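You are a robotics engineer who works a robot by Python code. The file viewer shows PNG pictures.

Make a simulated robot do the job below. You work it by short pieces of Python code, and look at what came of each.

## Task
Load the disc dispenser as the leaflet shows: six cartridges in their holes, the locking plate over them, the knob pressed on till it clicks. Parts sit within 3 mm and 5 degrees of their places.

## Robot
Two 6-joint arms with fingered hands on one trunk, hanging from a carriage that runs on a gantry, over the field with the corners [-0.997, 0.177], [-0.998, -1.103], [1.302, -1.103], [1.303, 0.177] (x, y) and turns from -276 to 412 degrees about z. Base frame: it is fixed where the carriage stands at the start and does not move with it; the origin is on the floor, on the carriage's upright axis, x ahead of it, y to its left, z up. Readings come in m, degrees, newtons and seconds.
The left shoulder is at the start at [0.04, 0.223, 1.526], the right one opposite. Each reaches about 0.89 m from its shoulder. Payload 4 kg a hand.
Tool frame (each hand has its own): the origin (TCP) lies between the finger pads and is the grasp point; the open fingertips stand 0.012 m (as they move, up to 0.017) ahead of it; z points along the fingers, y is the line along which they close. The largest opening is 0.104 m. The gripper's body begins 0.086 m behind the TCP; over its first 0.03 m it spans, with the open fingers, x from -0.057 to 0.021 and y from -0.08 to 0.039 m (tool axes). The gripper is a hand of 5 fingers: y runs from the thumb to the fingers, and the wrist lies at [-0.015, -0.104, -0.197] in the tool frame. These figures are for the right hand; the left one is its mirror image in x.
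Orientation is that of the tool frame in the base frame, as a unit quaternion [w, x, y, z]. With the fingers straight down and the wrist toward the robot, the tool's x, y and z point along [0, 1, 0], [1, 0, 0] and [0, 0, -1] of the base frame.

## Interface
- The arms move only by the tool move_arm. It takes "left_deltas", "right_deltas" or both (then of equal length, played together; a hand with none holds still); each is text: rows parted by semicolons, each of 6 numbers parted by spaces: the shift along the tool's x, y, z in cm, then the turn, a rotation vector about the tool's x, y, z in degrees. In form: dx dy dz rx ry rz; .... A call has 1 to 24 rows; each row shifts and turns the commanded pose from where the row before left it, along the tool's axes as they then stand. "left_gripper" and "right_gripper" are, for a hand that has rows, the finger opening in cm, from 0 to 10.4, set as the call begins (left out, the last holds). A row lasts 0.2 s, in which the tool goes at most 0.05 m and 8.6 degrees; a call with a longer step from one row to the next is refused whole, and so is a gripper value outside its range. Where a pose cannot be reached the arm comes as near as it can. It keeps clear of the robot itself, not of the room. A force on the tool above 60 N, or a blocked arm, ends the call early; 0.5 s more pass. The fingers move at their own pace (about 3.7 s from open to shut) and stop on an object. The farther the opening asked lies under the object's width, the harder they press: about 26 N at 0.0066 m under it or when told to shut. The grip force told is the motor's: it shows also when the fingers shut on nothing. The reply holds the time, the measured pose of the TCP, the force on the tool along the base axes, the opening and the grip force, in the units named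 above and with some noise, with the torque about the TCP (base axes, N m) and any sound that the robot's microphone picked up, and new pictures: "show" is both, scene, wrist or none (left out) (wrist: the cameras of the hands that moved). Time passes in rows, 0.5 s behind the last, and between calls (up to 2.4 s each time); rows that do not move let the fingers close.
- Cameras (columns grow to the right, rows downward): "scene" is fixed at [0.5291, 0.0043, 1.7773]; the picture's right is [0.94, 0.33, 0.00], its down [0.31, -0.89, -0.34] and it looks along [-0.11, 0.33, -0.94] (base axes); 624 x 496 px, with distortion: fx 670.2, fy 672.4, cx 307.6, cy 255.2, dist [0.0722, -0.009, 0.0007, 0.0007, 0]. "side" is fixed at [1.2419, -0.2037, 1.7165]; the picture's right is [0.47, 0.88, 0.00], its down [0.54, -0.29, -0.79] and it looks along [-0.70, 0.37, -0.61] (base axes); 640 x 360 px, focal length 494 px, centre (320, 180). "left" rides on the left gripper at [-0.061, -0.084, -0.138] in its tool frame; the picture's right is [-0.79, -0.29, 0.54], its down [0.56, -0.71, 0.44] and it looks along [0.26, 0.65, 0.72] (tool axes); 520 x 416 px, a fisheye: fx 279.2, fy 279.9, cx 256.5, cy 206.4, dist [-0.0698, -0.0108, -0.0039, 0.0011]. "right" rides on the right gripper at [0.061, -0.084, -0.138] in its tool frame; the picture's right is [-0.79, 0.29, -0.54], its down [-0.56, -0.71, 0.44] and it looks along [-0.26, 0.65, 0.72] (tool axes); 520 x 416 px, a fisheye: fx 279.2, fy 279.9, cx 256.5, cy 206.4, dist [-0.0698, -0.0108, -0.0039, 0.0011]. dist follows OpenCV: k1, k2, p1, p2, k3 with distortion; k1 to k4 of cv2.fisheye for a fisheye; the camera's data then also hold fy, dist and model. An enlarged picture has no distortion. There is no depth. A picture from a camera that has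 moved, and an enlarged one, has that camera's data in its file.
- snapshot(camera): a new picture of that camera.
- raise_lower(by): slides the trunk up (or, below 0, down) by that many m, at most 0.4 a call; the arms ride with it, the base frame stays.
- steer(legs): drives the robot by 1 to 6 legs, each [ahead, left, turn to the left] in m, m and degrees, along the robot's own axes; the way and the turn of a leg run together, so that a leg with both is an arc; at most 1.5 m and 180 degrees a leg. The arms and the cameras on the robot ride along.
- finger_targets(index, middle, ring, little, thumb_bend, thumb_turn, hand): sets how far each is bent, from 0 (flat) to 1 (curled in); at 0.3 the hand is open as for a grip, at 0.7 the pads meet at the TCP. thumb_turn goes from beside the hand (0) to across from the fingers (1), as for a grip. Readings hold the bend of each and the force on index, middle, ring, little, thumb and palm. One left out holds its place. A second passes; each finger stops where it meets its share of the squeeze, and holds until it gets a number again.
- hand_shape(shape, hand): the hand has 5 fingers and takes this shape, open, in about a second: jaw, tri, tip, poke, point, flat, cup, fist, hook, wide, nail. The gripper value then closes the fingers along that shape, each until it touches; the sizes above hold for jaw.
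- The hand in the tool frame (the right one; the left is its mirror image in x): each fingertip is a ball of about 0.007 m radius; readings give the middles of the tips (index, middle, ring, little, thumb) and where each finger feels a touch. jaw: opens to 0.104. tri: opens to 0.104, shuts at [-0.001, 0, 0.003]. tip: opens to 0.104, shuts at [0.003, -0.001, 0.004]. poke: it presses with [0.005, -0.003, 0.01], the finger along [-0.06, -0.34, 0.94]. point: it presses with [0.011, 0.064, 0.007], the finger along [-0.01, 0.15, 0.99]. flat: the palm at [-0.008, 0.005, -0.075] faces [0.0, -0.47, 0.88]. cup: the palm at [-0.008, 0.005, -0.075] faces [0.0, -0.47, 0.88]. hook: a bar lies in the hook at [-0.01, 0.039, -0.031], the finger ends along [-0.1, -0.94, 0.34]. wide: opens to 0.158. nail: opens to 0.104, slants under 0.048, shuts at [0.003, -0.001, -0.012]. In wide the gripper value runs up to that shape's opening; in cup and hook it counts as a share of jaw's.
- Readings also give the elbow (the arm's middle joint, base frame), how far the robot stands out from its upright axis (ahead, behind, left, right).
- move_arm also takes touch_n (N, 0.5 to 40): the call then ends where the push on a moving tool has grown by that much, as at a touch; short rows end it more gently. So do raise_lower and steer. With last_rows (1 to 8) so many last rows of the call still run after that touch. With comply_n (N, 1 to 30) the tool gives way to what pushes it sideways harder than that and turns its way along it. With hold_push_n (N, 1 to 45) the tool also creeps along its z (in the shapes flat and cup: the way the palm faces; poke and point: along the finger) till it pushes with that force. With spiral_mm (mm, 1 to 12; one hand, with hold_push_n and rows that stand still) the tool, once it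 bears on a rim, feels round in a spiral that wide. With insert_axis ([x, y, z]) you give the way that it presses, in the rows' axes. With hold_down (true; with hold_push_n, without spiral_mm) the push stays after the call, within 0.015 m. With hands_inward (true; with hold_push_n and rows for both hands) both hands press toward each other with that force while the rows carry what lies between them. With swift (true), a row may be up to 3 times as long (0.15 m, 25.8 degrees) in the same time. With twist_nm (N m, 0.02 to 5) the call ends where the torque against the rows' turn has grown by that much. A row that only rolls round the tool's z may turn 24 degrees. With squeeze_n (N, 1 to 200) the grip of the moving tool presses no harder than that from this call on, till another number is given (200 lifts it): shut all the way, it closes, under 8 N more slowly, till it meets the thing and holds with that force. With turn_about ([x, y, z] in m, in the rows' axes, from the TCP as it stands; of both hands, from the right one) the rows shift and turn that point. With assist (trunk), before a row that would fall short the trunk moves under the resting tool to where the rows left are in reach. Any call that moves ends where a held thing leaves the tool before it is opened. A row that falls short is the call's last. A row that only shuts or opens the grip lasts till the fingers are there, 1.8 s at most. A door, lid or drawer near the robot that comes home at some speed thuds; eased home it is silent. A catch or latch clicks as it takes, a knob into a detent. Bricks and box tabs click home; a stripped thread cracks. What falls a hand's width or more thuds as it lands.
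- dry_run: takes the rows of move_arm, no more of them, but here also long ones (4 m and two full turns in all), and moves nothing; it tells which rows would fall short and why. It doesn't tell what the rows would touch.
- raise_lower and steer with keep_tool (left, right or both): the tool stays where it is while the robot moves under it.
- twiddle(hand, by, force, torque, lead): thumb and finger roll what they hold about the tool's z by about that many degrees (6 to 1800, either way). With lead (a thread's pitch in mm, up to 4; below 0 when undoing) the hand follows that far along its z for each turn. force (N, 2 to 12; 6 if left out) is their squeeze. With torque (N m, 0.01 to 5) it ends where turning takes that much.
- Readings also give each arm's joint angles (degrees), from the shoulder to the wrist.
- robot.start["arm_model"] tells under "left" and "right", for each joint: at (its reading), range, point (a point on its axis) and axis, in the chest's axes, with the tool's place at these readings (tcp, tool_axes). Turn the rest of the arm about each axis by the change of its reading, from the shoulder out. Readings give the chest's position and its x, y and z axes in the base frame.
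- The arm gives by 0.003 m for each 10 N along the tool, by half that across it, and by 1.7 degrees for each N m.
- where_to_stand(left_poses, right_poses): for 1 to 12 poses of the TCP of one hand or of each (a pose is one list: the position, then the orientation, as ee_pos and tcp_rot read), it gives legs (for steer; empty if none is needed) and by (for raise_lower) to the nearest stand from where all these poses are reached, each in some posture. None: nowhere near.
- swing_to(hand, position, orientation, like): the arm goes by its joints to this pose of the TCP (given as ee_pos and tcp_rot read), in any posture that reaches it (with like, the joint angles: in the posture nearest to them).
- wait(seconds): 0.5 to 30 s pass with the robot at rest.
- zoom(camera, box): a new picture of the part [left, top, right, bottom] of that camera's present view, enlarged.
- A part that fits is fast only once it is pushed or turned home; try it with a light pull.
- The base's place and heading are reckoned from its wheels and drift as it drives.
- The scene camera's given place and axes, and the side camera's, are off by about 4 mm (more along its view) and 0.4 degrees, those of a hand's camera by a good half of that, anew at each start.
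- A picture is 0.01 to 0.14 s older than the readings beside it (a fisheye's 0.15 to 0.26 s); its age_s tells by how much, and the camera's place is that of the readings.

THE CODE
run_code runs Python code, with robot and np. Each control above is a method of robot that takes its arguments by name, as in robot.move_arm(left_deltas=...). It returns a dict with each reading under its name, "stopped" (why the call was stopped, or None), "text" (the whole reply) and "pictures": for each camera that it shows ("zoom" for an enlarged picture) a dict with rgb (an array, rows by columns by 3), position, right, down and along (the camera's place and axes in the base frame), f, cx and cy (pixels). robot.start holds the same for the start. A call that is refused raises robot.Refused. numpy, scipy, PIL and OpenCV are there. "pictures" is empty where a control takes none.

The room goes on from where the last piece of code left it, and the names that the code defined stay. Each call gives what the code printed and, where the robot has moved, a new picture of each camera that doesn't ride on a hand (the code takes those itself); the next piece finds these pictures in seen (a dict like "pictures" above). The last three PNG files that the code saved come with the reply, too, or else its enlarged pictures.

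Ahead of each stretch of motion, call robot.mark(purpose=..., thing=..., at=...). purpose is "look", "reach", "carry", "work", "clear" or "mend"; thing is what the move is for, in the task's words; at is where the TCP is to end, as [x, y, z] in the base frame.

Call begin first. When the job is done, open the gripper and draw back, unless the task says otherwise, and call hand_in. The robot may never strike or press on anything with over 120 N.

Request:
begin()

```text
The code runs in /workdir/runs/start0.
time_s: 0.0
left_ee_pos: [0.3372, 0.3713, 1.1157]
left_tcp_rot: [0.001, 0.707, 0.707, 0.0]
left_force: [0.3, -0.1, -0.1]
left_torque: [-0.04, 0.01, 0.0]
left_width: 0.1036
left_grip_force: 0.1
left_shape: jaw
left_bend: [0.3, 0.3, 0.3, 0.3, 0.3, 0.98]
left_finger forces: [0.1, 0.0, 0.1, 0.0, 0.0, 0.0]
left_fingertips: [[-0.0112, 0.0575, 0.0024], [0.0108, 0.0591, 0.0045], [0.0312, 0.0596, 0.0003], [0.055, 0.0547, -0.0177], [0.0, -0.0594, 0.0016]]
left_joint angles: [-38.3, 52.6, 0.0, 134.6, 14.4, -54.5, 43.2]
left_elbow: [-0.0663, 0.4956, 1.3409]
right_ee_pos: [0.6231, 0.0037, 0.9808]
right_tcp_rot: [0.0, 0.707, 0.707, 0.0]
right_force: [0.3, 0.0, 0.8]
right_torque: [0.0, 0.01, 0.0]
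right_width: 0.1039
right_grip_force: 0.1
right_shape: jaw
right_bend: [0.3, 0.3, 0.3, 0.3, 0.3, 0.98]
right_finger forces: [0.0, 0.0, 0.0, 0.0, 0.0, 0.1]
right_fingertips: [[0.0104, 0.0582, 0.0036], [-0.0096, 0.0583, 0.0041], [-0.031, 0.0586, 0.0002], [-0.0547, 0.0545, -0.0183], [0.0001, -0.0586, 0.0012]]
right_joint angles: [30.1, -15.6, 0.0, 51.6, 158.4, 46.6, -166.7]
right_elbow: [0.2297, -0.1295, 1.2574]
trunk travel left (down, up): [-0.699, 0.101]
robot x, y, heading: [0.0004, -0.0007, 0.2]
stands out: [0.699, 0.142, 0.578, 0.291]
chest position: [0.0001, 0.0002, 1.5254]
chest axes: [[1.0, 0.0, 0.0], [0.0, 1.0, 0.0], [0.0, 0.0, 1.0]]
at 0 s; pictures: scene, side
```

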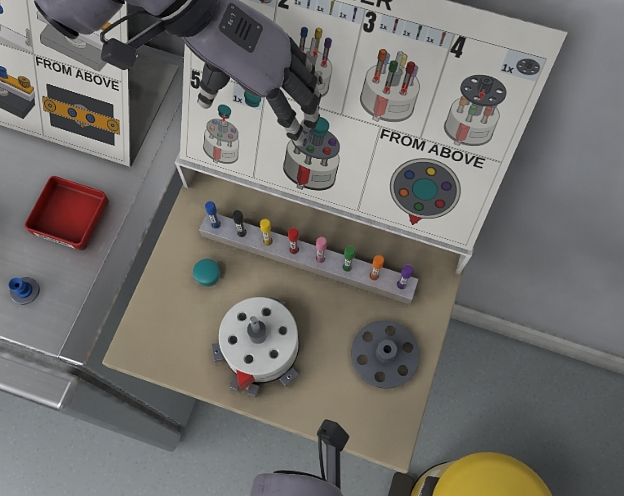

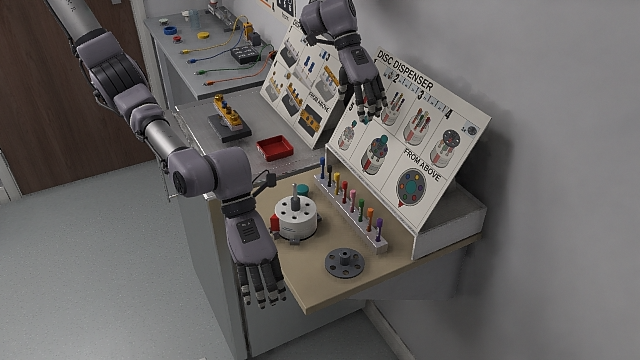

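```python
import numpy as np, cv2
from PIL import Image
print(robot.start.keys())
print(robot.start['arm_model'])
def save(p,name): Image.fromarray(np.asarray(p['rgb']).astype('uint8')).save(name)
z1=robot.zoom(camera='side',box=[320,40,500,240]); print(z1['text']); print({k:v for k,v in z1['pictures']['zoom'].items() if k!='rgb'}, z1['pictures']['zoom']['rgb'].shape)
save(z1['pictures']['zoom'],'a.png')
z2=robot.zoom(camera='scene',box=[260,0,460,160]); save(z2['pictures']['zoom'],'b.png')
z3=robot.zoom(camera='scene',box=[350,115,510,245]); save(z3['pictures']['zoom'],'c.png')
```

```text
dict_keys(['stopped', 'text', 'time_s', 'left_ee_pos', 'left_tcp_rot', 'left_force', 'left_torque', 'left_width', 'left_grip_force', 'left_shape', 'left_bend', 'left_finger forces', 'left_fingertips', 'left_joint angles', 'left_elbow', 'right_ee_pos', 'right_tcp_rot', 'right_force', 'right_torque', 'right_width', 'right_grip_force', 'right_shape', 'right_bend', 'right_finger forces', 'right_fingertips', 'right_joint angles', 'right_elbow', 'trunk travel left (down, up)', 'robot x, y, heading', 'stands out', 'chest position', 'chest axes', 'pictures', 'arm_model'])
{'left': {'at': [-38.28, 52.6, 0.0, 134.61, 14.36, -54.53, 43.22], 'range': [[-66.0, 170.0], [-23.0, 147.0], [0.0, 0.0], [2.0, 144.0], [-164.0, 164.0], [-115.0, 115.0], [-172.0, 172.0]], 'point': [[0.04, 0.1523, 0.0], [0.04, 0.223, 0.0], [0.0012, 0.305, -0.0492], [-0.0657, 0.4964, -0.1828], [0.0242, 0.4584, -0.2167], [0.2313, 0.3868, -0.2133], [0.2644, 0.3867, -0.2572]], 'axis': [[0.0, -1.0, 0.0], [0.785, 0.0, -0.6195], [0.0, 0.0, 0.0], [-0.4922, -0.6073, -0.6236], [-0.823, 0.558, 0.1062], [-0.5471, -0.7286, -0.4121], [-0.6018, 0.0002, 0.7986]], 'slides': [False, False, False, False, False, False, False], 'tcp': [0.3357, 0.3717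, -0.4105], 'tool_axes': [[0.0003, 1.0, -0.0001], [1.0, -0.0003, 0.0], [0.0, -0.0001, -1.0]]}, 'right': {'at': [30.12, -15.64, 0.0, 51.63, 158.37, 46.57, -166.67], 'range': [[-66.0, 170.0], [-23.0, 147.0], [0.0, 0.0], [2.0, 144.0], [-164.0, 164.0], [-115.0, 115.0], [-172.0, 172.0]], 'point': [[0.04, -0.1524, 0.0], [0.04, -0.223, 0.0], [0.0899, -0.1952, -0.086], [0.2325, -0.1302, -0.2714], [0.3244, -0.1072, -0.3128], [0.5183, -0.0112, -0.3475], [0.5514, -0.0112, -0.3914]], 'axis': [[0.0, -1.0, 0.0], [-0.8649, 0.0, -0.5019], [0.0, 0.0, 0.0], [0.1353, -0.963, -0.2332], [0.9781, 0.1674, -0.1236], [-0.1841, 0.9731, -0.1388], [0.6019, 0.0, -0.7986]], 'slides': [False, False, False, False, False, False, False], 'tcp': [0.6228, 0.0038, -0.5447], 'tool_axes': [[0.0, 1.0, 0.0], [1.0, 0.0, 0.0001], [0.0001, 0.0, -1.0]]}}
1.80 times; it has an f, cx and cy of its own
{'position': array([ 1.2419, -0.2037,  1.7165]), 'right': array([0.4694, 0.883 , 0.    ]), 'down': array([ 0.5392, -0.2866, -0.7919]), 'along': array([-0.6992,  0.3717, -0.6107]), 'f': 890.2, 'cx': 158.0, 'cy': 252.0, 'age_s': 0.072} (360, 640, 3)
at 0 s; pictures: a.png, b.png, c.png
```

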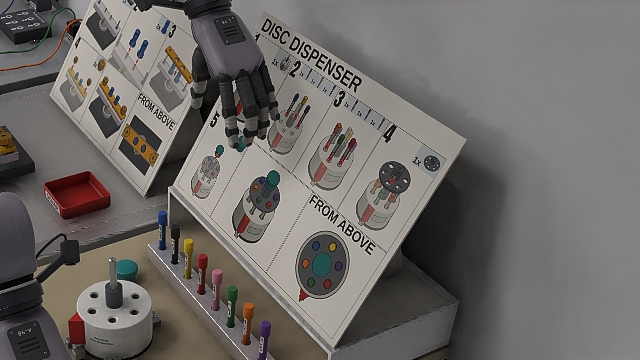

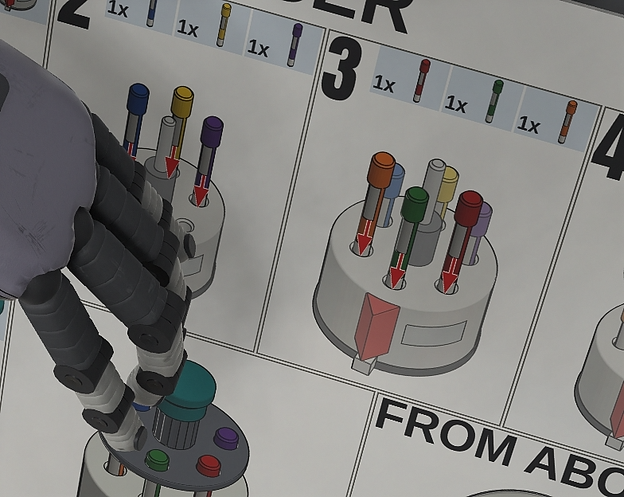

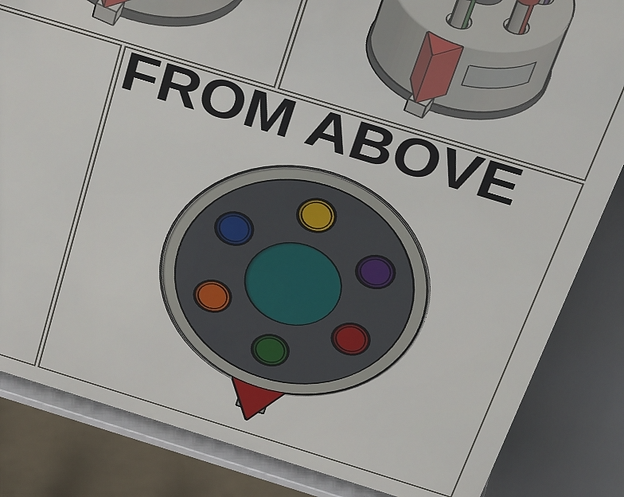

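```python
Z={}
def zm(cam,box,name=None):
    r=robot.zoom(camera=cam,box=box); p=r['pictures']['zoom']
    if name: save(p,name+'.png'); Z[name]=p
    return p
zm('scene',[430,25,560,155],'a')
zm('scene',[180,60,350,200],'b')
zm('side',[320,95,410,190],'c')
```

```text
at 0 s; pictures: a.png, b.png, c.png
```

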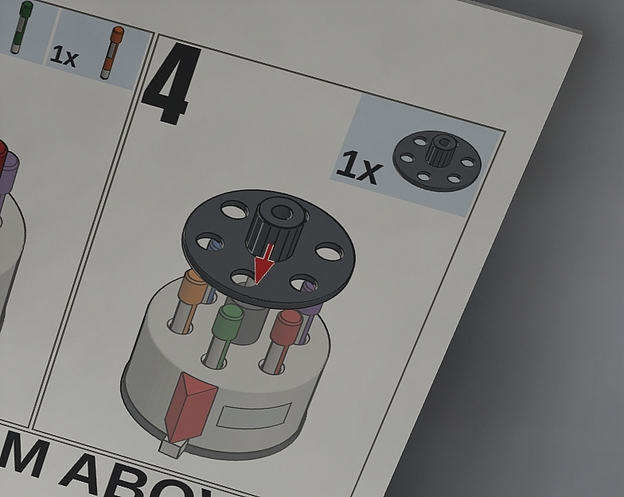

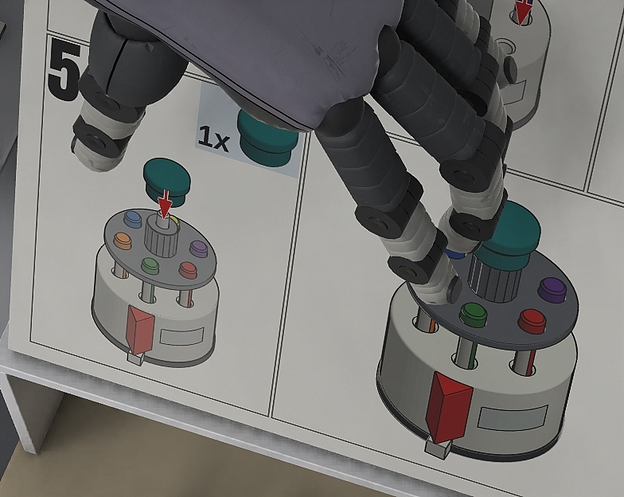

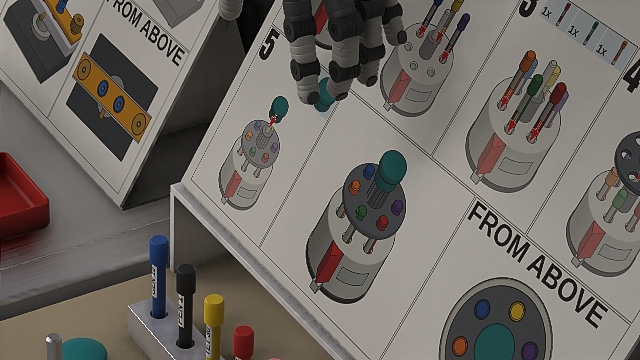

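```python
zm('scene',[200,290,320,400],'s_body')
zm('scene',[335,310,435,395],'s_plate')
zm('scene',[185,185,425,310],'s_rack')
for k in ['s_body','s_plate','s_rack']: print({a:b for a,b in Z[k].items() if a!='rgb'})
```

```text
{'position': array([0.5291, 0.0043, 1.7773]), 'right': array([0.945, 0.327, 0.   ]), 'down': array([ 0.307 , -0.8874, -0.344 ]), 'along': array([-0.1125,  0.3251, -0.939 ]), 'f': 3050.4, 'cx': 528.2, 'cy': -157.8, 'age_s': 0.04}
{'position': array([0.5291, 0.0043, 1.7773]), 'right': array([0.945, 0.327, 0.   ]), 'down': array([ 0.307 , -0.8874, -0.344 ]), 'along': array([-0.1125,  0.3251, -0.939 ]), 'f': 3943.8, 'cx': -141.9, 'cy': -320.2, 'age_s': 0.04}
{'position': array([0.5291, 0.0043, 1.7773]), 'right': array([0.945, 0.327, 0.   ]), 'down': array([ 0.307 , -0.8874, -0.344 ]), 'along': array([-0.1125,  0.3251, -0.939 ]), 'f': 1746.5, 'cx': 318.8, 'cy': 268.3, 'age_s': 0.04}
at 0 s; pictures: s_body.png, s_plate.png, s_rack.png
```

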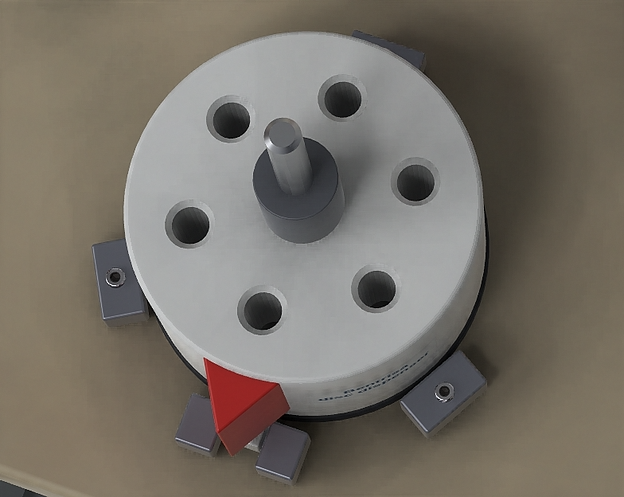

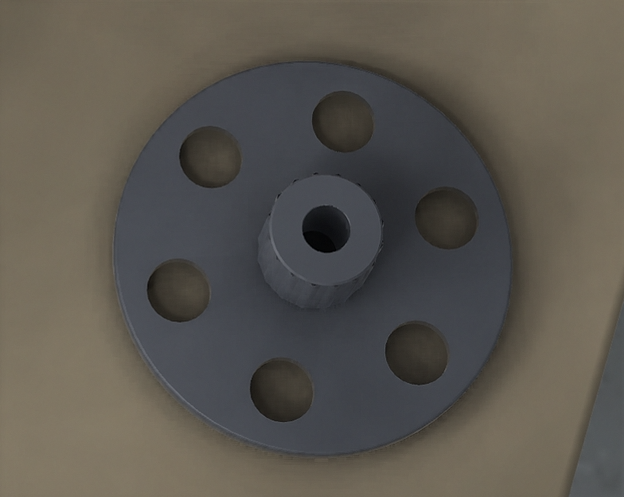

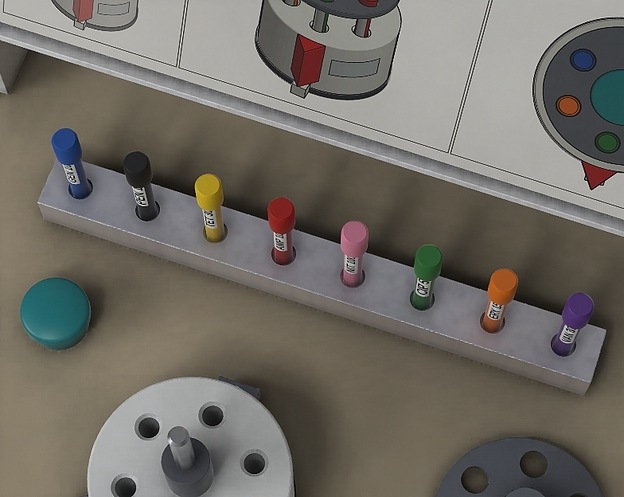

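```python
zm('side',[255,175,345,255],'d_body')
zm('side',[300,232,400,292],'d_plate')
zm('side',[305,150,400,260],'d_rack')
for k in ['d_body','d_plate','d_rack']: print({a:b for a,b in Z[k].items() if a!='rgb'})
```

```text
{'position': array([ 1.2419, -0.2037,  1.7165]), 'right': array([0.4694, 0.883 , 0.    ]), 'down': array([ 0.5392, -0.2866, -0.7919]), 'along': array([-0.6992,  0.3717, -0.6107]), 'f': 2225.5, 'cx': 410.0, 'cy': 22.5, 'age_s': 0.072}
{'position': array([ 1.2419, -0.2037,  1.7165]), 'right': array([0.4694, 0.883 , 0.    ]), 'down': array([ 0.5392, -0.2866, -0.7919]), 'along': array([-0.6992,  0.3717, -0.6107]), 'f': 2967.3, 'cx': 140.0, 'cy': -312.0, 'age_s': 0.072}
{'position': array([ 1.2419, -0.2037,  1.7165]), 'right': array([0.4694, 0.883 , 0.    ]), 'down': array([ 0.5392, -0.2866, -0.7919]), 'along': array([-0.6992,  0.3717, -0.6107]), 'f': 1618.5, 'cx': 213.6, 'cy': 98.2, 'age_s': 0.072}
at 0 s; pictures: d_body.png, d_plate.png, d_rack.png
```

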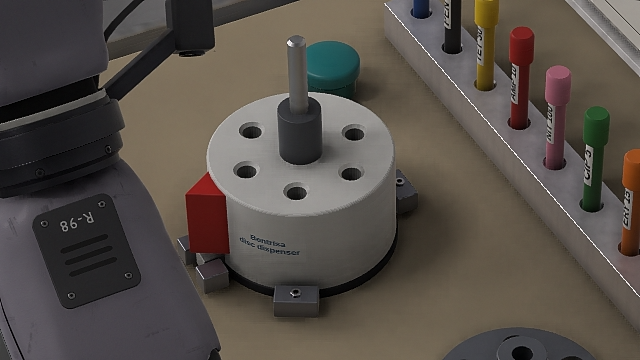

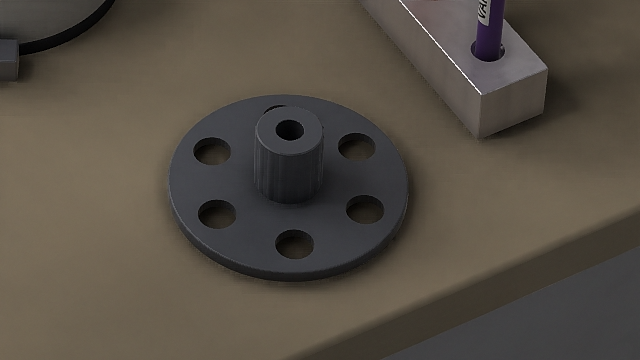

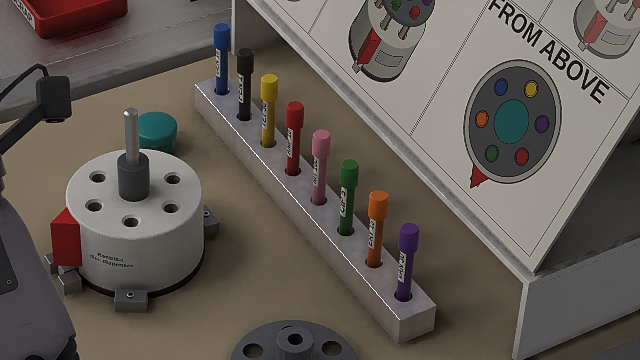

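```python
def ray(p,u,v):
    f=p['f']; fy=p.get('fy',f)
    if 'dist' in p and p['dist'] is not None:
        K=np.array([[f,0,p['cx']],[0,fy,p['cy']],[0,0,1.]])
        pts=np.array([[[u,v]]],float)
        if 'fish' in str(p.get('model','')):
            x,y=cv2.fisheye.undistortPoints(pts,K,np.array(p['dist'],float))[0,0]
        else:
            x,y=cv2.undistortPoints(pts,K,np.array(p['dist'],float))[0,0]
    else:
        x=(u-p['cx'])/f; y=(v-p['cy'])/fy
    d=x*np.array(p['right'])+y*np.array(p['down'])+np.array(p['along'])
    return np.array(p['position'],float), d/np.linalg.norm(d)
def tri(*rays):
    A=np.zeros((3,3)); b=np.zeros(3)
    for o,d in rays:
        M=np.eye(3)-np.outer(d,d); A+=M; b+=M@o
    X=np.linalg.solve(A,b)
    e=[np.linalg.norm((np.eye(3)-np.outer(d,d))@(X-o)) for o,d in rays]
    return X,np.array(e)
def onz(p,u,v,z):
    o,d=ray(p,u,v); return o+d*(z-o[2])/d[2]
def proj(p,X):
    X=np.atleast_2d(X).astype(float)
    Rm=np.array([p['right'],p['down'],p['along']],float)
    c=(X-p['position'])@np.linalg.inv(Rm)
    f=p['f']; fy=p.get('fy',f)
    if 'dist' in p and p['dist'] is not None:
        K=np.array([[f,0,p['cx']],[0,fy,p['cy']],[0,0,1.]])
        if 'fish' in str(p.get('model','')):
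            return cv2.fisheye.projectPoints(c[:,None,:],np.zeros(3),np.zeros(3),K,np.array(p['dist'],float))[0][:,0]
        return cv2.projectPoints(c,np.zeros(3),np.zeros(3),K,np.array(p['dist'],float))[0][:,0]
    return np.c_[c[:,0]/c[:,2]*f+p['cx'],c[:,1]/c[:,2]*fy+p['cy']]
np.set_printoptions(precision=4,suppress=True,linewidth=150)
pairs={'post':('s_body',(283,135),'d_body',(296,41)),
'h_green':('s_body',(262,310),'d_body',(246,171)),
'h_red':('s_body',(376,288),'d_body',(295,191)),
'h_purple':('s_body',(415,181),'d_body',(351,173)),
'h_yellow':('s_body',(342,98),'d_body',(353,133)),
'h_orange':('s_body',(189,224),'d_body',(251,131)),
'plate_top':('s_plate',(326,229),'d_plate',(290,130)),
'pl1':('s_plate',(416,352),'d_plate',(294,244)),
'pl2':('s_plate',(446,217),'d_plate',(365,209)),
'pl3':('s_plate',(343,121),'d_plate',(356,146)),
'pl5':('s_plate',(178,290),'d_plate',(211,151)),
'pl6':('s_plate',(281,389),'d_plate',(217,214)),
'blue':('s_rack',(65,139),'d_rack',(222,28)),
'black':('s_rack',(136,162),'d_rack',(245,53)),
'yellow':('s_rack',(208,185),'d_rack',(269,79)),
'red':('s_rack',(281,208),'d_rack',(295,106)),
'pink':('s_rack',(355,232),'d_rack',(321,135)),
'green':('s_rack',(429,255),'d_rack',(349,165)),
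'orange':('s_rack',(504,279),'d_rack',(379,196)),
'purple':('s_rack',(580,304),'d_rack',(410,230)),
'purple_hole':('s_rack',(564,345),'d_rack',(403,295)),
'blue_hole':('s_rack',(80,188),'d_rack',(221,91)),
'rackcorner_top':('s_rack',(591,381),'d_rack',(401,320)),
'rackcorner_bot':('s_rack',(585,394),'d_rack',(399,344)),
'knob':('s_rack',(54,310),'d_rack',(156,124)),
}
P0={}
for k,(a,ua,b,ub) in pairs.items():
    X,e=tri(ray(Z[a],*ua),ray(Z[b],*ub)); P0[k]=X; print(k,X,e)
l=robot.snapshot(camera='left'); r=robot.snapshot(camera='right')
print({a:b for a,b in l['pictures']['left'].items() if a!='rgb'})
print({a:b for a,b in r['pictures']['right'].items() if a!='rgb'})
save(l['pictures']['left'],'l.png'); save(r['pictures']['right'],'r.png')
```

```text
post [0.4009 0.176  0.9942] [0.0004 0.0004]
h_green [0.4007 0.1433 0.9165] [0.0003 0.0003]
h_red [0.4292 0.1593 0.918 ] [0.0006 0.0006]
h_purple [0.4291 0.1927 0.9168] [0.0004 0.0004]
h_yellow [0.4006 0.2086 0.9175] [0.0007 0.0007]
h_orange [0.372  0.1595 0.9169] [0.0004 0.0004]
plate_top [0.5671 0.2201 0.8903] [0.0002 0.0002]
pl1 [0.5964 0.2059 0.8626] [0.0003 0.0003]
pl2 [0.5941 0.2387 0.8628] [0.0002 0.0002]
pl3 [0.5646 0.2527 0.8632] [0.0003 0.0003]
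pl5 [0.5397 0.2015 0.8626] [0.0004 0.0004]
pl6 [0.5693 0.1875 0.8623] [0.0002 0.0002]
blue [0.2815 0.3153 0.9479] [0.0006 0.0006]
black [0.3211 0.3152 0.9479] [0.0007 0.0007]
yellow [0.3608 0.3151 0.9481] [0.0008 0.0008]
red [0.4006 0.3154 0.9483] [0.0006 0.0006]
pink [0.4405 0.3151 0.9483] [0.0009 0.0009]
green [0.4799 0.3156 0.9477] [0.0009 0.0009]
orange [0.5197 0.316  0.9478] [0.0006 0.0006]
purple [0.5598 0.3162 0.9468] [0.0005 0.0005]
purple_hole [0.5605 0.3149 0.8841] [0.0003 0.0003]
blue_hole [0.2809 0.315  0.8823] [0.0007 0.0007]
rackcorner_top [0.5798 0.3007 0.8825] [0.0004 0.0004]
rackcorner_bot [0.5802 0.3007 0.8582] [0.0003 0.0003]
knob [0.2943 0.2454 0.8814] [0.0006 0.0006]
{'position': array([0.2518, 0.3107, 1.2531]), 'right': array([-0.2886, -0.7887, -0.5428]), 'down': array([-0.7053,  0.5585, -0.4365]), 'along': array([ 0.6475,  0.2568, -0.7175]), 'f': 279.2, 'cx': 256.5, 'cy': 206.4, 'fy': 279.9, 'dist': array([-0.0698, -0.0108, -0.0039,  0.0011]), 'model': 'fisheye', 'age_s': 0.176}
{'position': array([0.5395, 0.0631, 1.1178]), 'right': array([ 0.289 , -0.7886,  0.5428]), 'down': array([-0.7056, -0.5586, -0.436 ]), 'along': array([ 0.647 , -0.257 , -0.7178]), 'f': 279.2, 'cx': 256.5, 'cy': 206.4, 'fy': 279.9, 'dist': array([-0.0698, -0.0108, -0.0039,  0.0011]), 'model': 'fisheye', 'age_s': 0.221}
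at 0 s; pictures: l.png, r.png
```

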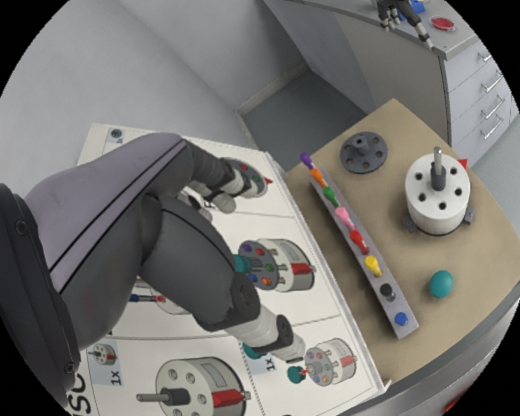

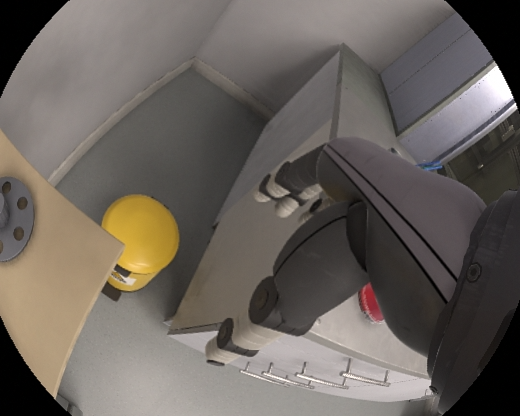

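```python
S0=robot.start
zm('left',[392,145,482,240],'l0_body')
zm('left',[325,118,412,187],'l0_plate')
zm('left',[355,250,465,340],'l0_knob')
for k in ['l0_body','l0_plate','l0_knob']: print({a:b for a,b in Z[k].items() if a!='rgb'})
print(l['text'])
print(l.keys())
```

```text
{'position': array([0.2518, 0.3107, 1.2531]), 'right': array([-0.2886, -0.7887, -0.5428]), 'down': array([-0.7053,  0.5585, -0.4365]), 'along': array([ 0.6475,  0.2568, -0.7175]), 'f': 784.6, 'cx': -423.2, 'cy': 319.7, 'age_s': 0.176}
{'position': array([0.2518, 0.3107, 1.2531]), 'right': array([-0.2886, -0.7887, -0.5428]), 'down': array([-0.7053,  0.5585, -0.4365]), 'along': array([ 0.6475,  0.2568, -0.7175]), 'f': 1219.6, 'cx': -307.2, 'cy': 537.6, 'age_s': 0.176}
{'position': array([0.2518, 0.3107, 1.2531]), 'right': array([-0.2886, -0.7887, -0.5428]), 'down': array([-0.7053,  0.5585, -0.4365]), 'along': array([ 0.6475,  0.2568, -0.7175]), 'f': 631.0, 'cx': -237.3, 'cy': -34.5, 'age_s': 0.176}
taken
dict_keys(['stopped', 'text', 'taken', 'pictures'])
at 0 s; pictures: l0_body.png, l0_plate.png, l0_knob.png
```

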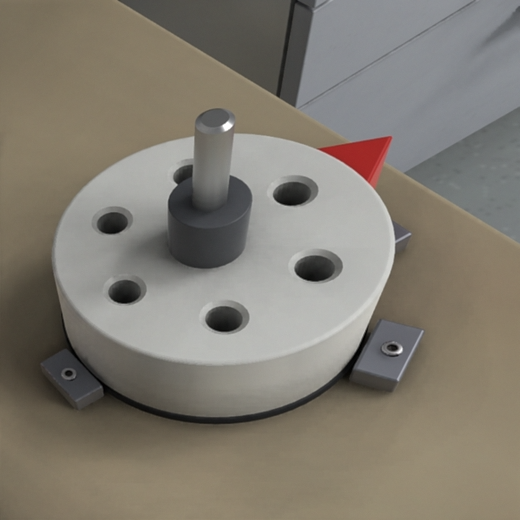

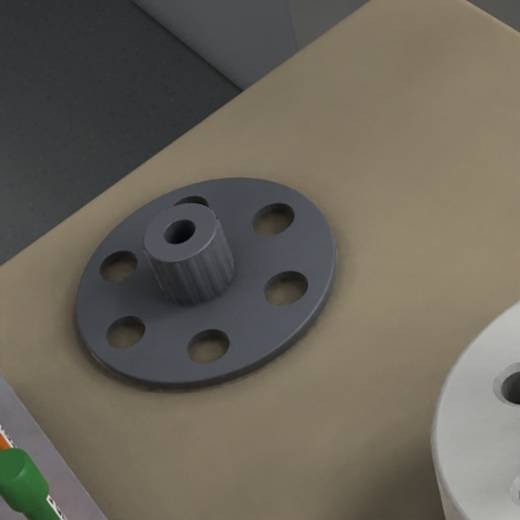

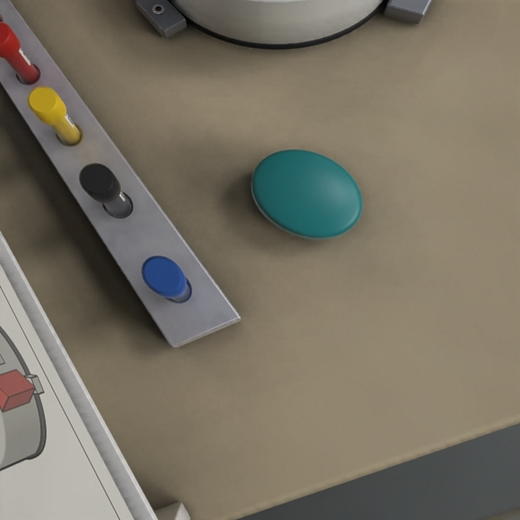

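```python
zm('side',[250,175,356,235],'d_body6')
zm('scene',[160,195,264,290],'s_knob')
zm('left',[70,290,270,416],'a')
```

```text
at 0 s; pictures: d_body6.png, s_knob.png, a.png
```

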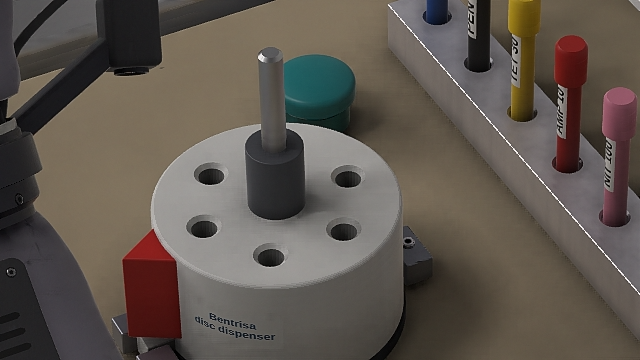

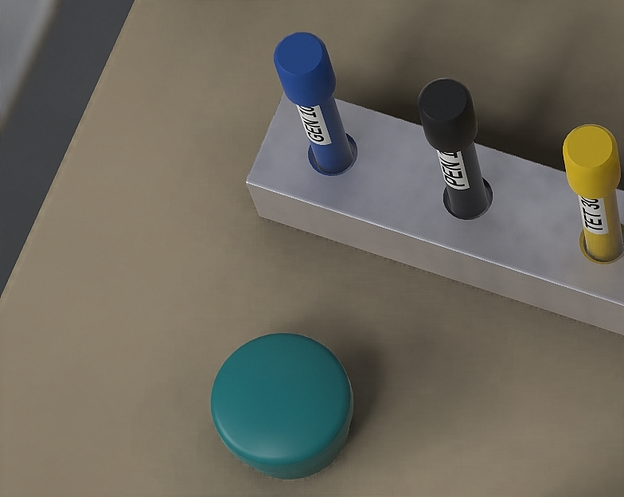

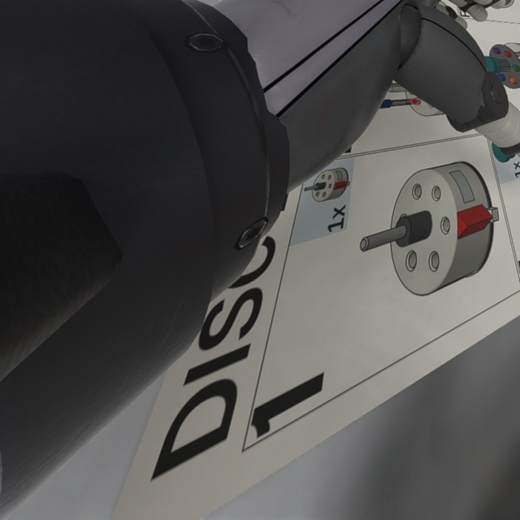

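```python
from scipy.ndimage import map_coordinates, gaussian_filter
from scipy.optimize import least_squares
from scipy.spatial.transform import Rotation as Rot
def circ(c,r,n=90,a0=0,a1=360):
    t=np.radians(np.linspace(a0,a1,n,endpoint=False)); return np.c_[c[0]+r*np.cos(t),c[1]+r*np.sin(t),np.full(n,c[2])]
def onzs(p,uv,z): return np.array([onz(p,u,v,z) for u,v in uv])
def fit_circle(p,uv0,r0,z,ws=(4,2.5,1.5),fixr=False,a0=0,a1=360,c0=None):
    img=gaussian_filter(np.asarray(p['rgb'],float),(0.7,0.7,0))
    c=onz(p,*uv0,z) if c0 is None else np.array(c0,float); r=r0
    for w in ws:
        A=proj(p,circ(c,r,90,a0,a1)); T=proj(p,circ(c,r,90,a0+.1,a1+.1))-A; T/=np.linalg.norm(T,axis=1)[:,None]; N=np.c_[T[:,1],-T[:,0]]
        s=np.arange(-w,w+.01,.1)
        pts=A[:,None,:]+s[None,:,None]*N[:,None,:]
        g=0
        for ch in range(3):
            a=map_coordinates(img[...,ch],[pts[...,1]+.5*N[:,None,1],pts[...,0]+.5*N[:,None,0]],order=3,mode='nearest')
            b=map_coordinates(img[...,ch],[pts[...,1]-.5*N[:,None,1],pts[...,0]-.5*N[:,None,0]],order=3,mode='nearest')
            g=g+(a-b)**2
        g=np.sqrt(g); i=g.argmax(1); ok=(i>0)&(i<len(s)-1)&(g.max(1)>1.5)
        E=pts[np.arange(len(A)),i][ok]
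        Q=onzs(p,E,z)
        def res(x): return (np.linalg.norm(Q[:,:2]-x[:2],axis=1)-(r0 if fixr else x[2]))*1e3
        o=least_squares(res,[c[0],c[1],r],loss='cauchy',f_scale=0.15,x_scale=1e-3)
        c=np.array([o.x[0],o.x[1],z]); r=r0 if fixr else o.x[2]
    return dict(c=c,r=r,uv=proj(p,c)[0],n=ok.sum(),mad=np.median(abs(o.fun)))
def overlay(p,curves,name,sc=2,pts=None):
    im=cv2.resize(np.asarray(p['rgb']).astype('uint8'),None,fx=sc,fy=sc,interpolation=cv2.INTER_CUBIC)
    for C in curves:
        for u,v in proj(p,C):
            if abs(u)<5000 and abs(v)<5000: cv2.circle(im,(int(round((u+.5)*sc-.5)),int(round((v+.5)*sc-.5))),0 if len(C)>20 else 2,(0,255,0) if len(C)>20 else (255,0,255),-1)
    Image.fromarray(im).save(name)
F={}
def ft(pic,name,uv,r,z,**k):
    o=fit_circle(Z[pic],uv,r,z,**k); F[(pic,name)]=o; print(pic,name,o['c'],'r %.2f'%(o['r']*1e3),o['uv'].round(1),o['n'],'%.2f'%o['mad']); return o
for n,uv in dict(h_green=(262,310),h_red=(376,288),h_purple=(415,181),h_yellow=(342,98),h_orange=(189,224),h_blue=(230,118)).items(): ft('s_body',n,uv,.007,.917)
ft('s_body','body',(304,206),.052,.917,ws=(8,4,2)); ft('s_body','collar',(295,178),.012,.945); ft('s_body','post',(283,135),.0035,.994)
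for n,uv in dict(h_green=(204,226),h_red=(270,255),h_purple=(344,229),h_yellow=(347,176),h_orange=(210,174)).items(): ft('d_body6',n,uv,.007,.917,ws=(2.5,1.5))
ft('d_body6','body',(277,202),.052,.917,ws=(6,3,2)); ft('d_body6','collar',(274,146),.012,.945); ft('d_body6','post',(270,53),.0035,.994,ws=(2,1.5))
for n,uv in dict(h_green=(293,191),h_purple=(112,221),h_yellow=(125,290),h_orange=(317,266),h_blue=(224,317)).items(): ft('l0_body',n,uv,.007,.917,ws=(2.5,1.5))
ft('l0_body','body',(205,236),.052,.917,ws=(8,4,2)); ft('l0_body','collar',(209,201),.012,.945); ft('l0_body','post',(215,119),.0035,.994,ws=(2,1.5))
for k in ['s_body','d_body6','l0_body']:
    overlay(Z[k],[circ(o['c'],o['r'],60 if o['r']<.02 else 300) for (a,b),o in F.items() if a==k],'o_'+k+'.png')
```

```text
s_body h_green [0.4008 0.1437 0.917 ] r 7.22 [262.  309.4] 86 0.02
s_body h_red [0.4292 0.1601 0.917 ] r 7.22 [376.  287.6] 82 0.03
s_body h_purple [0.4292 0.1931 0.917 ] r 7.22 [415.  180.9] 90 0.03
s_body h_yellow [0.4007 0.2095 0.917 ] r 7.22 [342.1  97.5] 87 0.03
s_body h_orange [0.3723 0.1601 0.917 ] r 7.22 [189.5 223.6] 86 0.03
s_body h_blue [0.3722 0.193  0.917 ] r 7.20 [230.4 118.4] 86 0.02
s_body body [0.4009 0.1763 0.917 ] r 51.68 [302.9 203.3] 89 0.06
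s_body collar [0.4005 0.1768 0.945 ] r 11.98 [295.1 178. ] 80 0.04
s_body post [0.4006 0.1766 0.994 ] r 3.49 [281.8 134. ] 85 0.02
d_body6 h_green [0.3998 0.1434 0.917 ] r 7.15 [203.5 225.6] 86 0.06
d_body6 h_red [0.4282 0.1599 0.917 ] r 7.16 [270.4 254.2] 80 0.06
d_body6 h_purple [0.428  0.1928 0.917 ] r 7.18 [343.3 228.4] 87 0.05
d_body6 h_yellow [0.3994 0.2092 0.917 ] r 7.16 [347.6 175.7] 84 0.05
d_body6 h_orange [0.3712 0.1598 0.917 ] r 7.16 [210.7 173. ] 86 0.06
d_body6 body [0.4008 0.1756 0.917 ] r 51.67 [276.  202.6] 73 0.21
d_body6 collar [0.398  0.1769 0.945 ] r 11.85 [273.8 145.3] 79 0.11
d_body6 post [0.3989 0.1764 0.994 ] r 3.49 [269.8  51.8] 85 0.06
l0_body h_green [0.3995 0.1471 0.917 ] r 6.81 [292.5 189.8] 75 0.11
l0_body h_purple [0.4277 0.1963 0.917 ] r 7.12 [111.5 220.4] 70 0.04
l0_body h_yellow [0.3994 0.2126 0.917 ] r 7.15 [123.8 289.2] 67 0.03
l0_body h_orange [0.3708 0.1632 0.917 ] r 6.59 [316.9 265. ] 72 0.09
l0_body h_blue [0.371  0.1964 0.917 ] r 7.15 [223.3 316.5] 74 0.03
l0_body body [0.3988 0.1804 0.917 ] r 51.02 [205.7 242.8] 78 0.09
l0_body collar [0.3998 0.1794 0.945 ] r 11.81 [208.5 199.9] 71 0.07
l0_body post [0.3992 0.1798 0.994 ] r 3.59 [214.3 117.2] 83 0.08
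at 0 s; pictures: o_s_body.png, o_d_body6.png, o_l0_body.png
```

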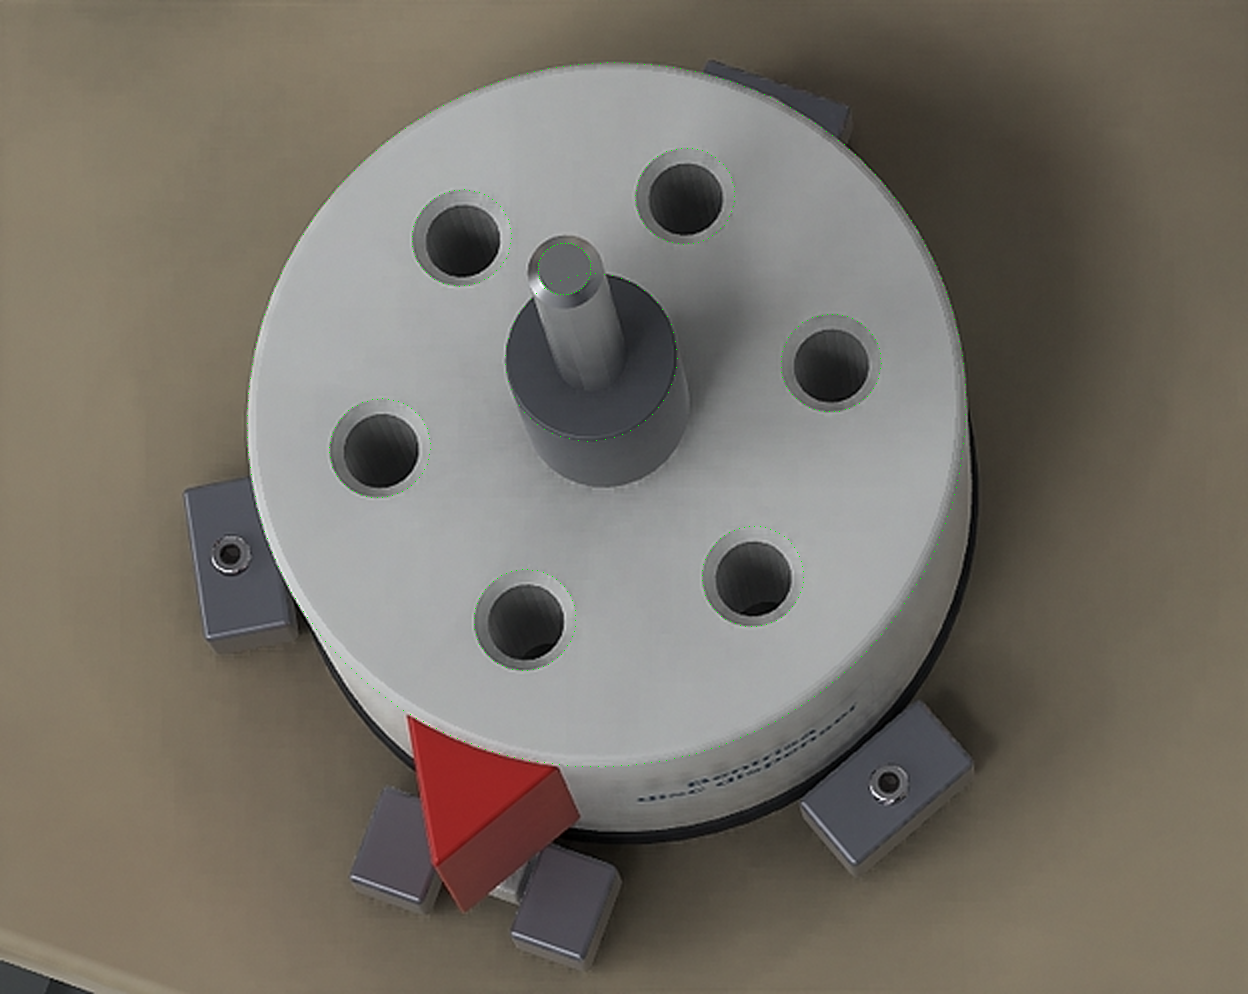

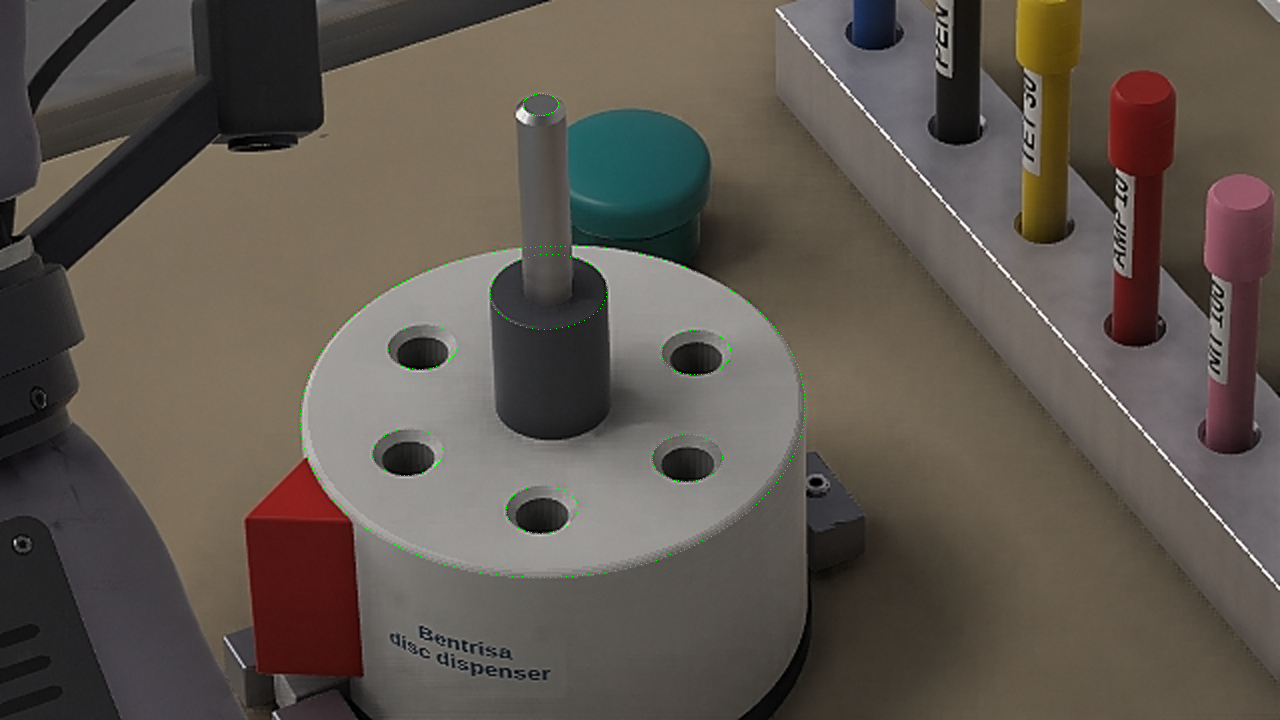

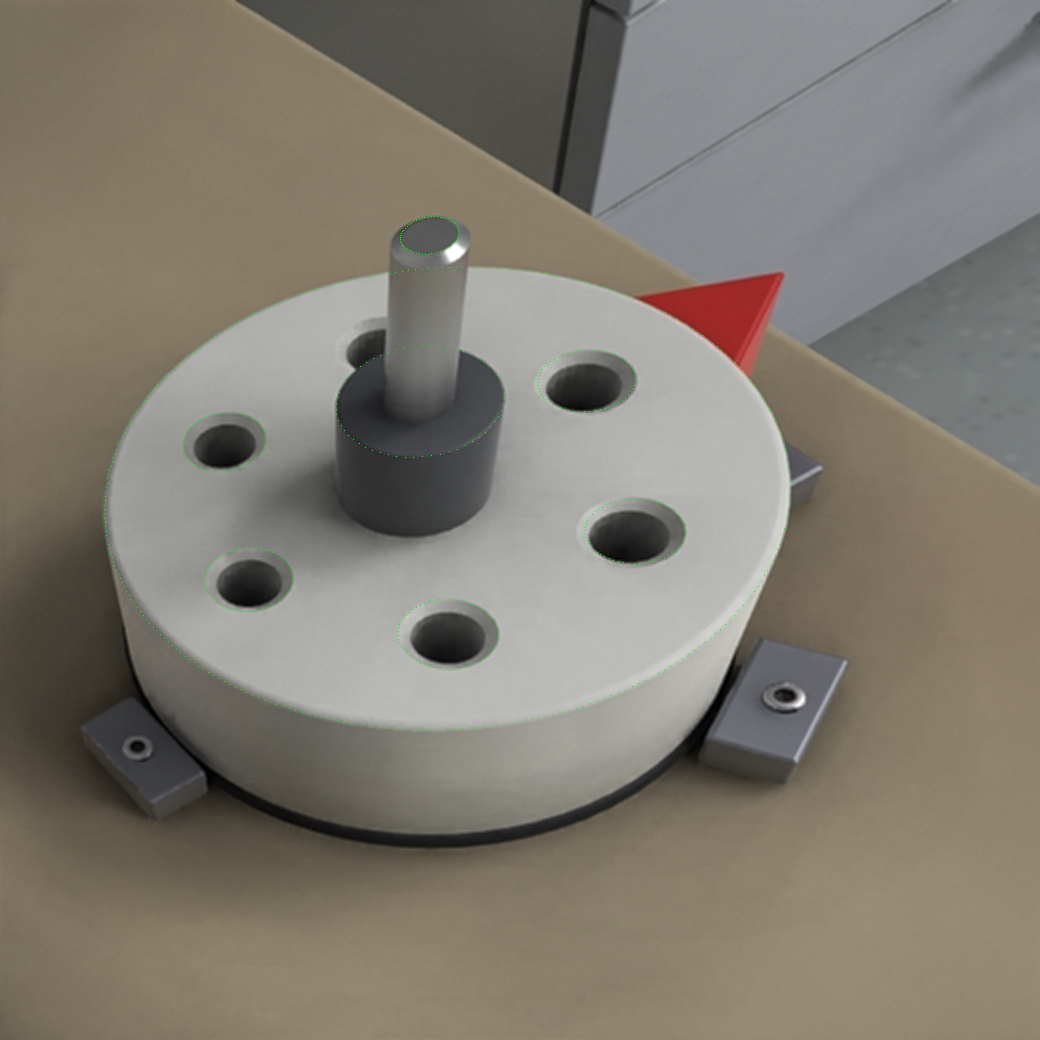

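```python
sc=S0['pictures']['scene']; sd=S0['pictures']['side']
for n,a,b in [('leaf TR',(567,33),(492,117)),('leaf BR',(468,250),(416,233)),('leaf BL',(178,157),(327,143)),('table FR',(407,471),(308,310))]:
    print(n,*tri(ray(sc,*a),ray(sd,*b)))
AM=S0['arm_model']
def fk(hand,q,chest=np.array([0,0,1.5254])):
    m=AM[hand]; R=np.eye(3); t=np.zeros(3); pts=[]
    for i in range(7):
        p=np.array(m['point'][i]); a=np.array(m['axis'][i]); pts.append(R@p+t+chest)
        if np.linalg.norm(a)<.5: continue
        Ri=Rot.from_rotvec(a/np.linalg.norm(a)*np.radians(q[i]-m['at'][i])).as_matrix()
        t=R@(p-Ri@p)+t; R=R@Ri
    return R@np.array(m['tcp'])+t+chest, R@np.array(m['tool_axes']).T, np.array(pts)
R0=np.array([[0,1,0],[1,0,0],[0,0,-1.]]).T
def Ry(yaw): return Rot.from_euler('z',yaw,degrees=True).as_matrix()@R0
def ik(hand,p,R,q0=None,chest=np.array([0,0,1.5254])):
    m=AM[hand]; idx=[0,1,3,4,5,6]; q0=np.array(m['at'] if q0 is None else q0,float)
    lo=np.array(m['range'])[idx,0]; hi=np.array(m['range'])[idx,1]
    def res(x):
        q=np.zeros(7); q[idx]=x; a,b,_=fk(hand,q,chest)
        return np.r_[(a-p)*1000,Rot.from_matrix(b@R.T).as_rotvec()*200]
    o=least_squares(res,np.clip(q0[idx],lo+.01,hi-.01),bounds=(lo,hi)); q=np.zeros(7); q[idx]=o.x
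    return q,np.linalg.norm(o.fun)
C=np.array([0.4003,0.177])
ang=dict(blue=150,yellow=90,purple=30,red=-30,green=-90,orange=210)
for hand,col,yaws in [('left','blue',(30,45,60)),('left','yellow',(0,20)),('left','purple',(-30,-45,-60)),('right','red',(30,45,60)),('right','green',(0,15,30)),('right','orange',(-15,-30,-45)),('left','orange',(75,90,105)),('right','purple',(75,90,105))]:
    for y in yaws:
        a=np.radians(ang[col]); h=np.r_[C+.033*np.array([np.cos(a),np.sin(a)]),.955]
        for nm,p in [('pick',P0[col]-[0,0,.005]),('up',P0[col]+[0,0,.08]),('place',h)]:
            q,e=ik(hand,p,Ry(y)); print(hand,col,y,nm,q.round(0),round(e,1))
```

```text
leaf TR [0.6315 0.5181 1.2017] [0.0003 0.0003]
leaf BR [0.6274 0.3698 0.9398] [0.0011 0.0011]
leaf BL [0.2089 0.3706 0.9394] [0.0024 0.0024]
table FR [0.6392 0.0862 0.8492] [0.0013 0.0013]
left blue 30 pick [-32.  -1.   0. 108. -25. -46.  42.] 0.0
left blue 30 up [-33.  -2.   0. 126. -21. -60.  34.] 0.0
left blue 30 place [-17. -22.   0.  98. -43. -48.  37.] 0.0
left blue 45 pick [-29.  -5.   0. 106. -36. -52.  58.] 0.0
left blue 45 up [-30.  -8.   0. 123. -32. -65.  46.] 0.0
left blue 45 place [-15. -23.   0.  93. -53. -53.  57.] 6.2
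left blue 60 pick [-26.  -8.   0. 103. -43. -60.  72.] 0.0
left blue 60 up [-27. -12.   0. 120. -41. -71.  59.] 0.0
left blue 60 place [-11. -23.   0.  89. -58. -62.  73.] 12.7
left yellow 0 pick [-21.   9.   0. 105.   6. -48.   3.] 0.0
left yellow 0 up [-22.  12.   0. 122.   7. -62.   7.] 0.0
left yellow 0 place [-14. -11.   0. 103.  -9. -52.  -3.] 0.0
left yellow 20 pick [-20.   2.   0. 103. -14. -49.  27.] 0.0
left yellow 20 up [-20.   3.   0. 119. -12. -64.  23.] 0.0
left yellow 20 place [-13. -17.   0.  98. -30. -49.  24.] 0.0
left purple -30 pick [ 19.  12.   0.  66.  35. -56. -43.] 0.0
left purple -30 up [ 17.  14.   0.  84.  33. -69. -33.] 0.0
left purple -30 place [ -6.  -4.   0. 100.  16. -63. -35.] 0.0
left purple -45 pick [ 24.  14.   0.  59.  45. -63. -61.] 0.0
left purple -45 up [ 21.  16.   0.  79.  43. -75. -49.] 0.0
left purple -45 place [ -3.  -0.   0.  99.  27. -70. -49.] 0.0
left purple -60 pick [ 32.  14.   0.  47.  49. -70. -80.] 0.0
left purple -60 up [ 26.  17.   0.  71.  49. -82. -65.] 0.0
left purple -60 place [  1.   3.   0.  95.  35. -78. -62.] 0.0
right red 30 pick [  30.  -23.    0.    2.  135.  -26. -155.] 156.3
right red 30 up [  35.  -23.    0.    2.  122.  -34. -139.] 196.2
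right red 30 place [  41.  -23.    0.    2.  157.   14. -172.] 97.2
right red 45 pick [  32.  -23.    0.    2.  118.  -30. -148.] 153.3
right red 45 up [  40.  -23.    0.    2.  100.  -39. -122.] 188.1
right red 45 place [  38.  -23.    0.    2.  142.   -1. -172.] 109.9
right red 60 pick [  36.  -23.    0.    2.   97.  -36. -135.] 152.1
right red 60 up [  44.  -23.    0.    2.   84.  -47. -112.] 179.6
right red 60 place [ 47. -23.   0.   2.  48. -41. -83.] 89.2
right green 0 pick [  38.  -23.    0.    2.  164.   -2. -158.] 156.5
right green 0 up [  44.  -23.    0.    2.  164.    1. -155.] 188.1
right green 0 place [   3.  -23.    0.   67.  164.   39. -172.] 101.7
right green 15 pick [  38.  -23.    0.    2.  164.   -6. -170.] 149.1
right green 15 up [  42.  -23.    0.    2.  164.   -4. -167.] 183.4
right green 15 place [  11.  -23.    0.   56.  164.   41. -172.] 110.8
right green 30 pick [  36.  -23.    0.    2.  141.  -18. -158.] 147.5
right green 30 up [  41.  -23.    0.    2.  123.  -26. -137.] 176.8
right green 30 place [  41.  -23.    0.    2.  157.   18. -172.] 113.5
right orange -15 pick [  42.  -23.    0.    4.  164.    7. -145.] 165.7
right orange -15 up [  49.  -23.    0.    2.  164.   12. -142.] 184.9
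right orange -15 place [  -2.  -23.    0.   70.  164.   37. -164.] 129.6
right orange -30 pick [  42.  -23.    0.    6.  164.   16. -132.] 181.5
right orange -30 up [  51.  -23.    0.    2.  164.   21. -128.] 197.6
right orange -30 place [  -3.  -23.    0.   73.  164.   44. -152.] 141.9
right orange -45 pick [  44.  -23.    0.    7.  164.   25. -117.] 196.9
right orange -45 up [  53.  -23.    0.    2.  164.   31. -114.] 210.3
right orange -45 place [  -0.  -23.    0.   74.  163.   55. -137.] 155.9
left orange 75 pick [ 18.  -6.   0.  57. -44. -71.  90.] 0.0
left orange 75 up [ 17.  -7.   0.  75. -43. -84.  78.] 0.0
left orange 75 place [ -4. -23.   0.  80. -57. -74.  87.] 40.3
left orange 90 pick [ 24.  -6.   0.  49. -44. -79. 104.] 0.0
left orange 90 up [ 22.  -7.   0.  68. -44. -91.  92.] 0.0
left orange 90 place [  1. -23.   0.  74. -56. -86. 101.] 37.3
left orange 105 pick [ 30.  -6.   0.  39. -40. -85. 118.] 0.0
left orange 105 up [ 27.  -7.   0.  60. -41. -99. 107.] 0.0
left orange 105 place [  6. -23.   0.  69. -54. -95. 116.] 29.5
right purple 75 pick [  48.  -23.    0.    4.   76.  -36. -117.] 160.7
right purple 75 up [  56.  -23.    0.    2.   72.  -44. -106.] 154.9
right purple 75 place [ 48. -23.   0.   2.  53. -47. -97.] 85.7
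right purple 90 pick [  48.  -23.    0.    7.   66.  -44. -117.] 167.1
right purple 90 up [  56.  -23.    0.    5.   65.  -51. -109.] 158.1
right purple 90 place [  49.  -23.    0.    2.   50.  -53. -105.] 79.3
right purple 105 pick [  48.  -23.    0.    9.   60.  -50. -122.] 176.7
right purple 105 up [  56.  -23.    0.    8.   61.  -58. -114.] 165.5
right purple 105 place [  50.  -23.    0.    2.   48.  -60. -113.] 79.6
at 0 s; pictures: none, as the robot has not moved
```

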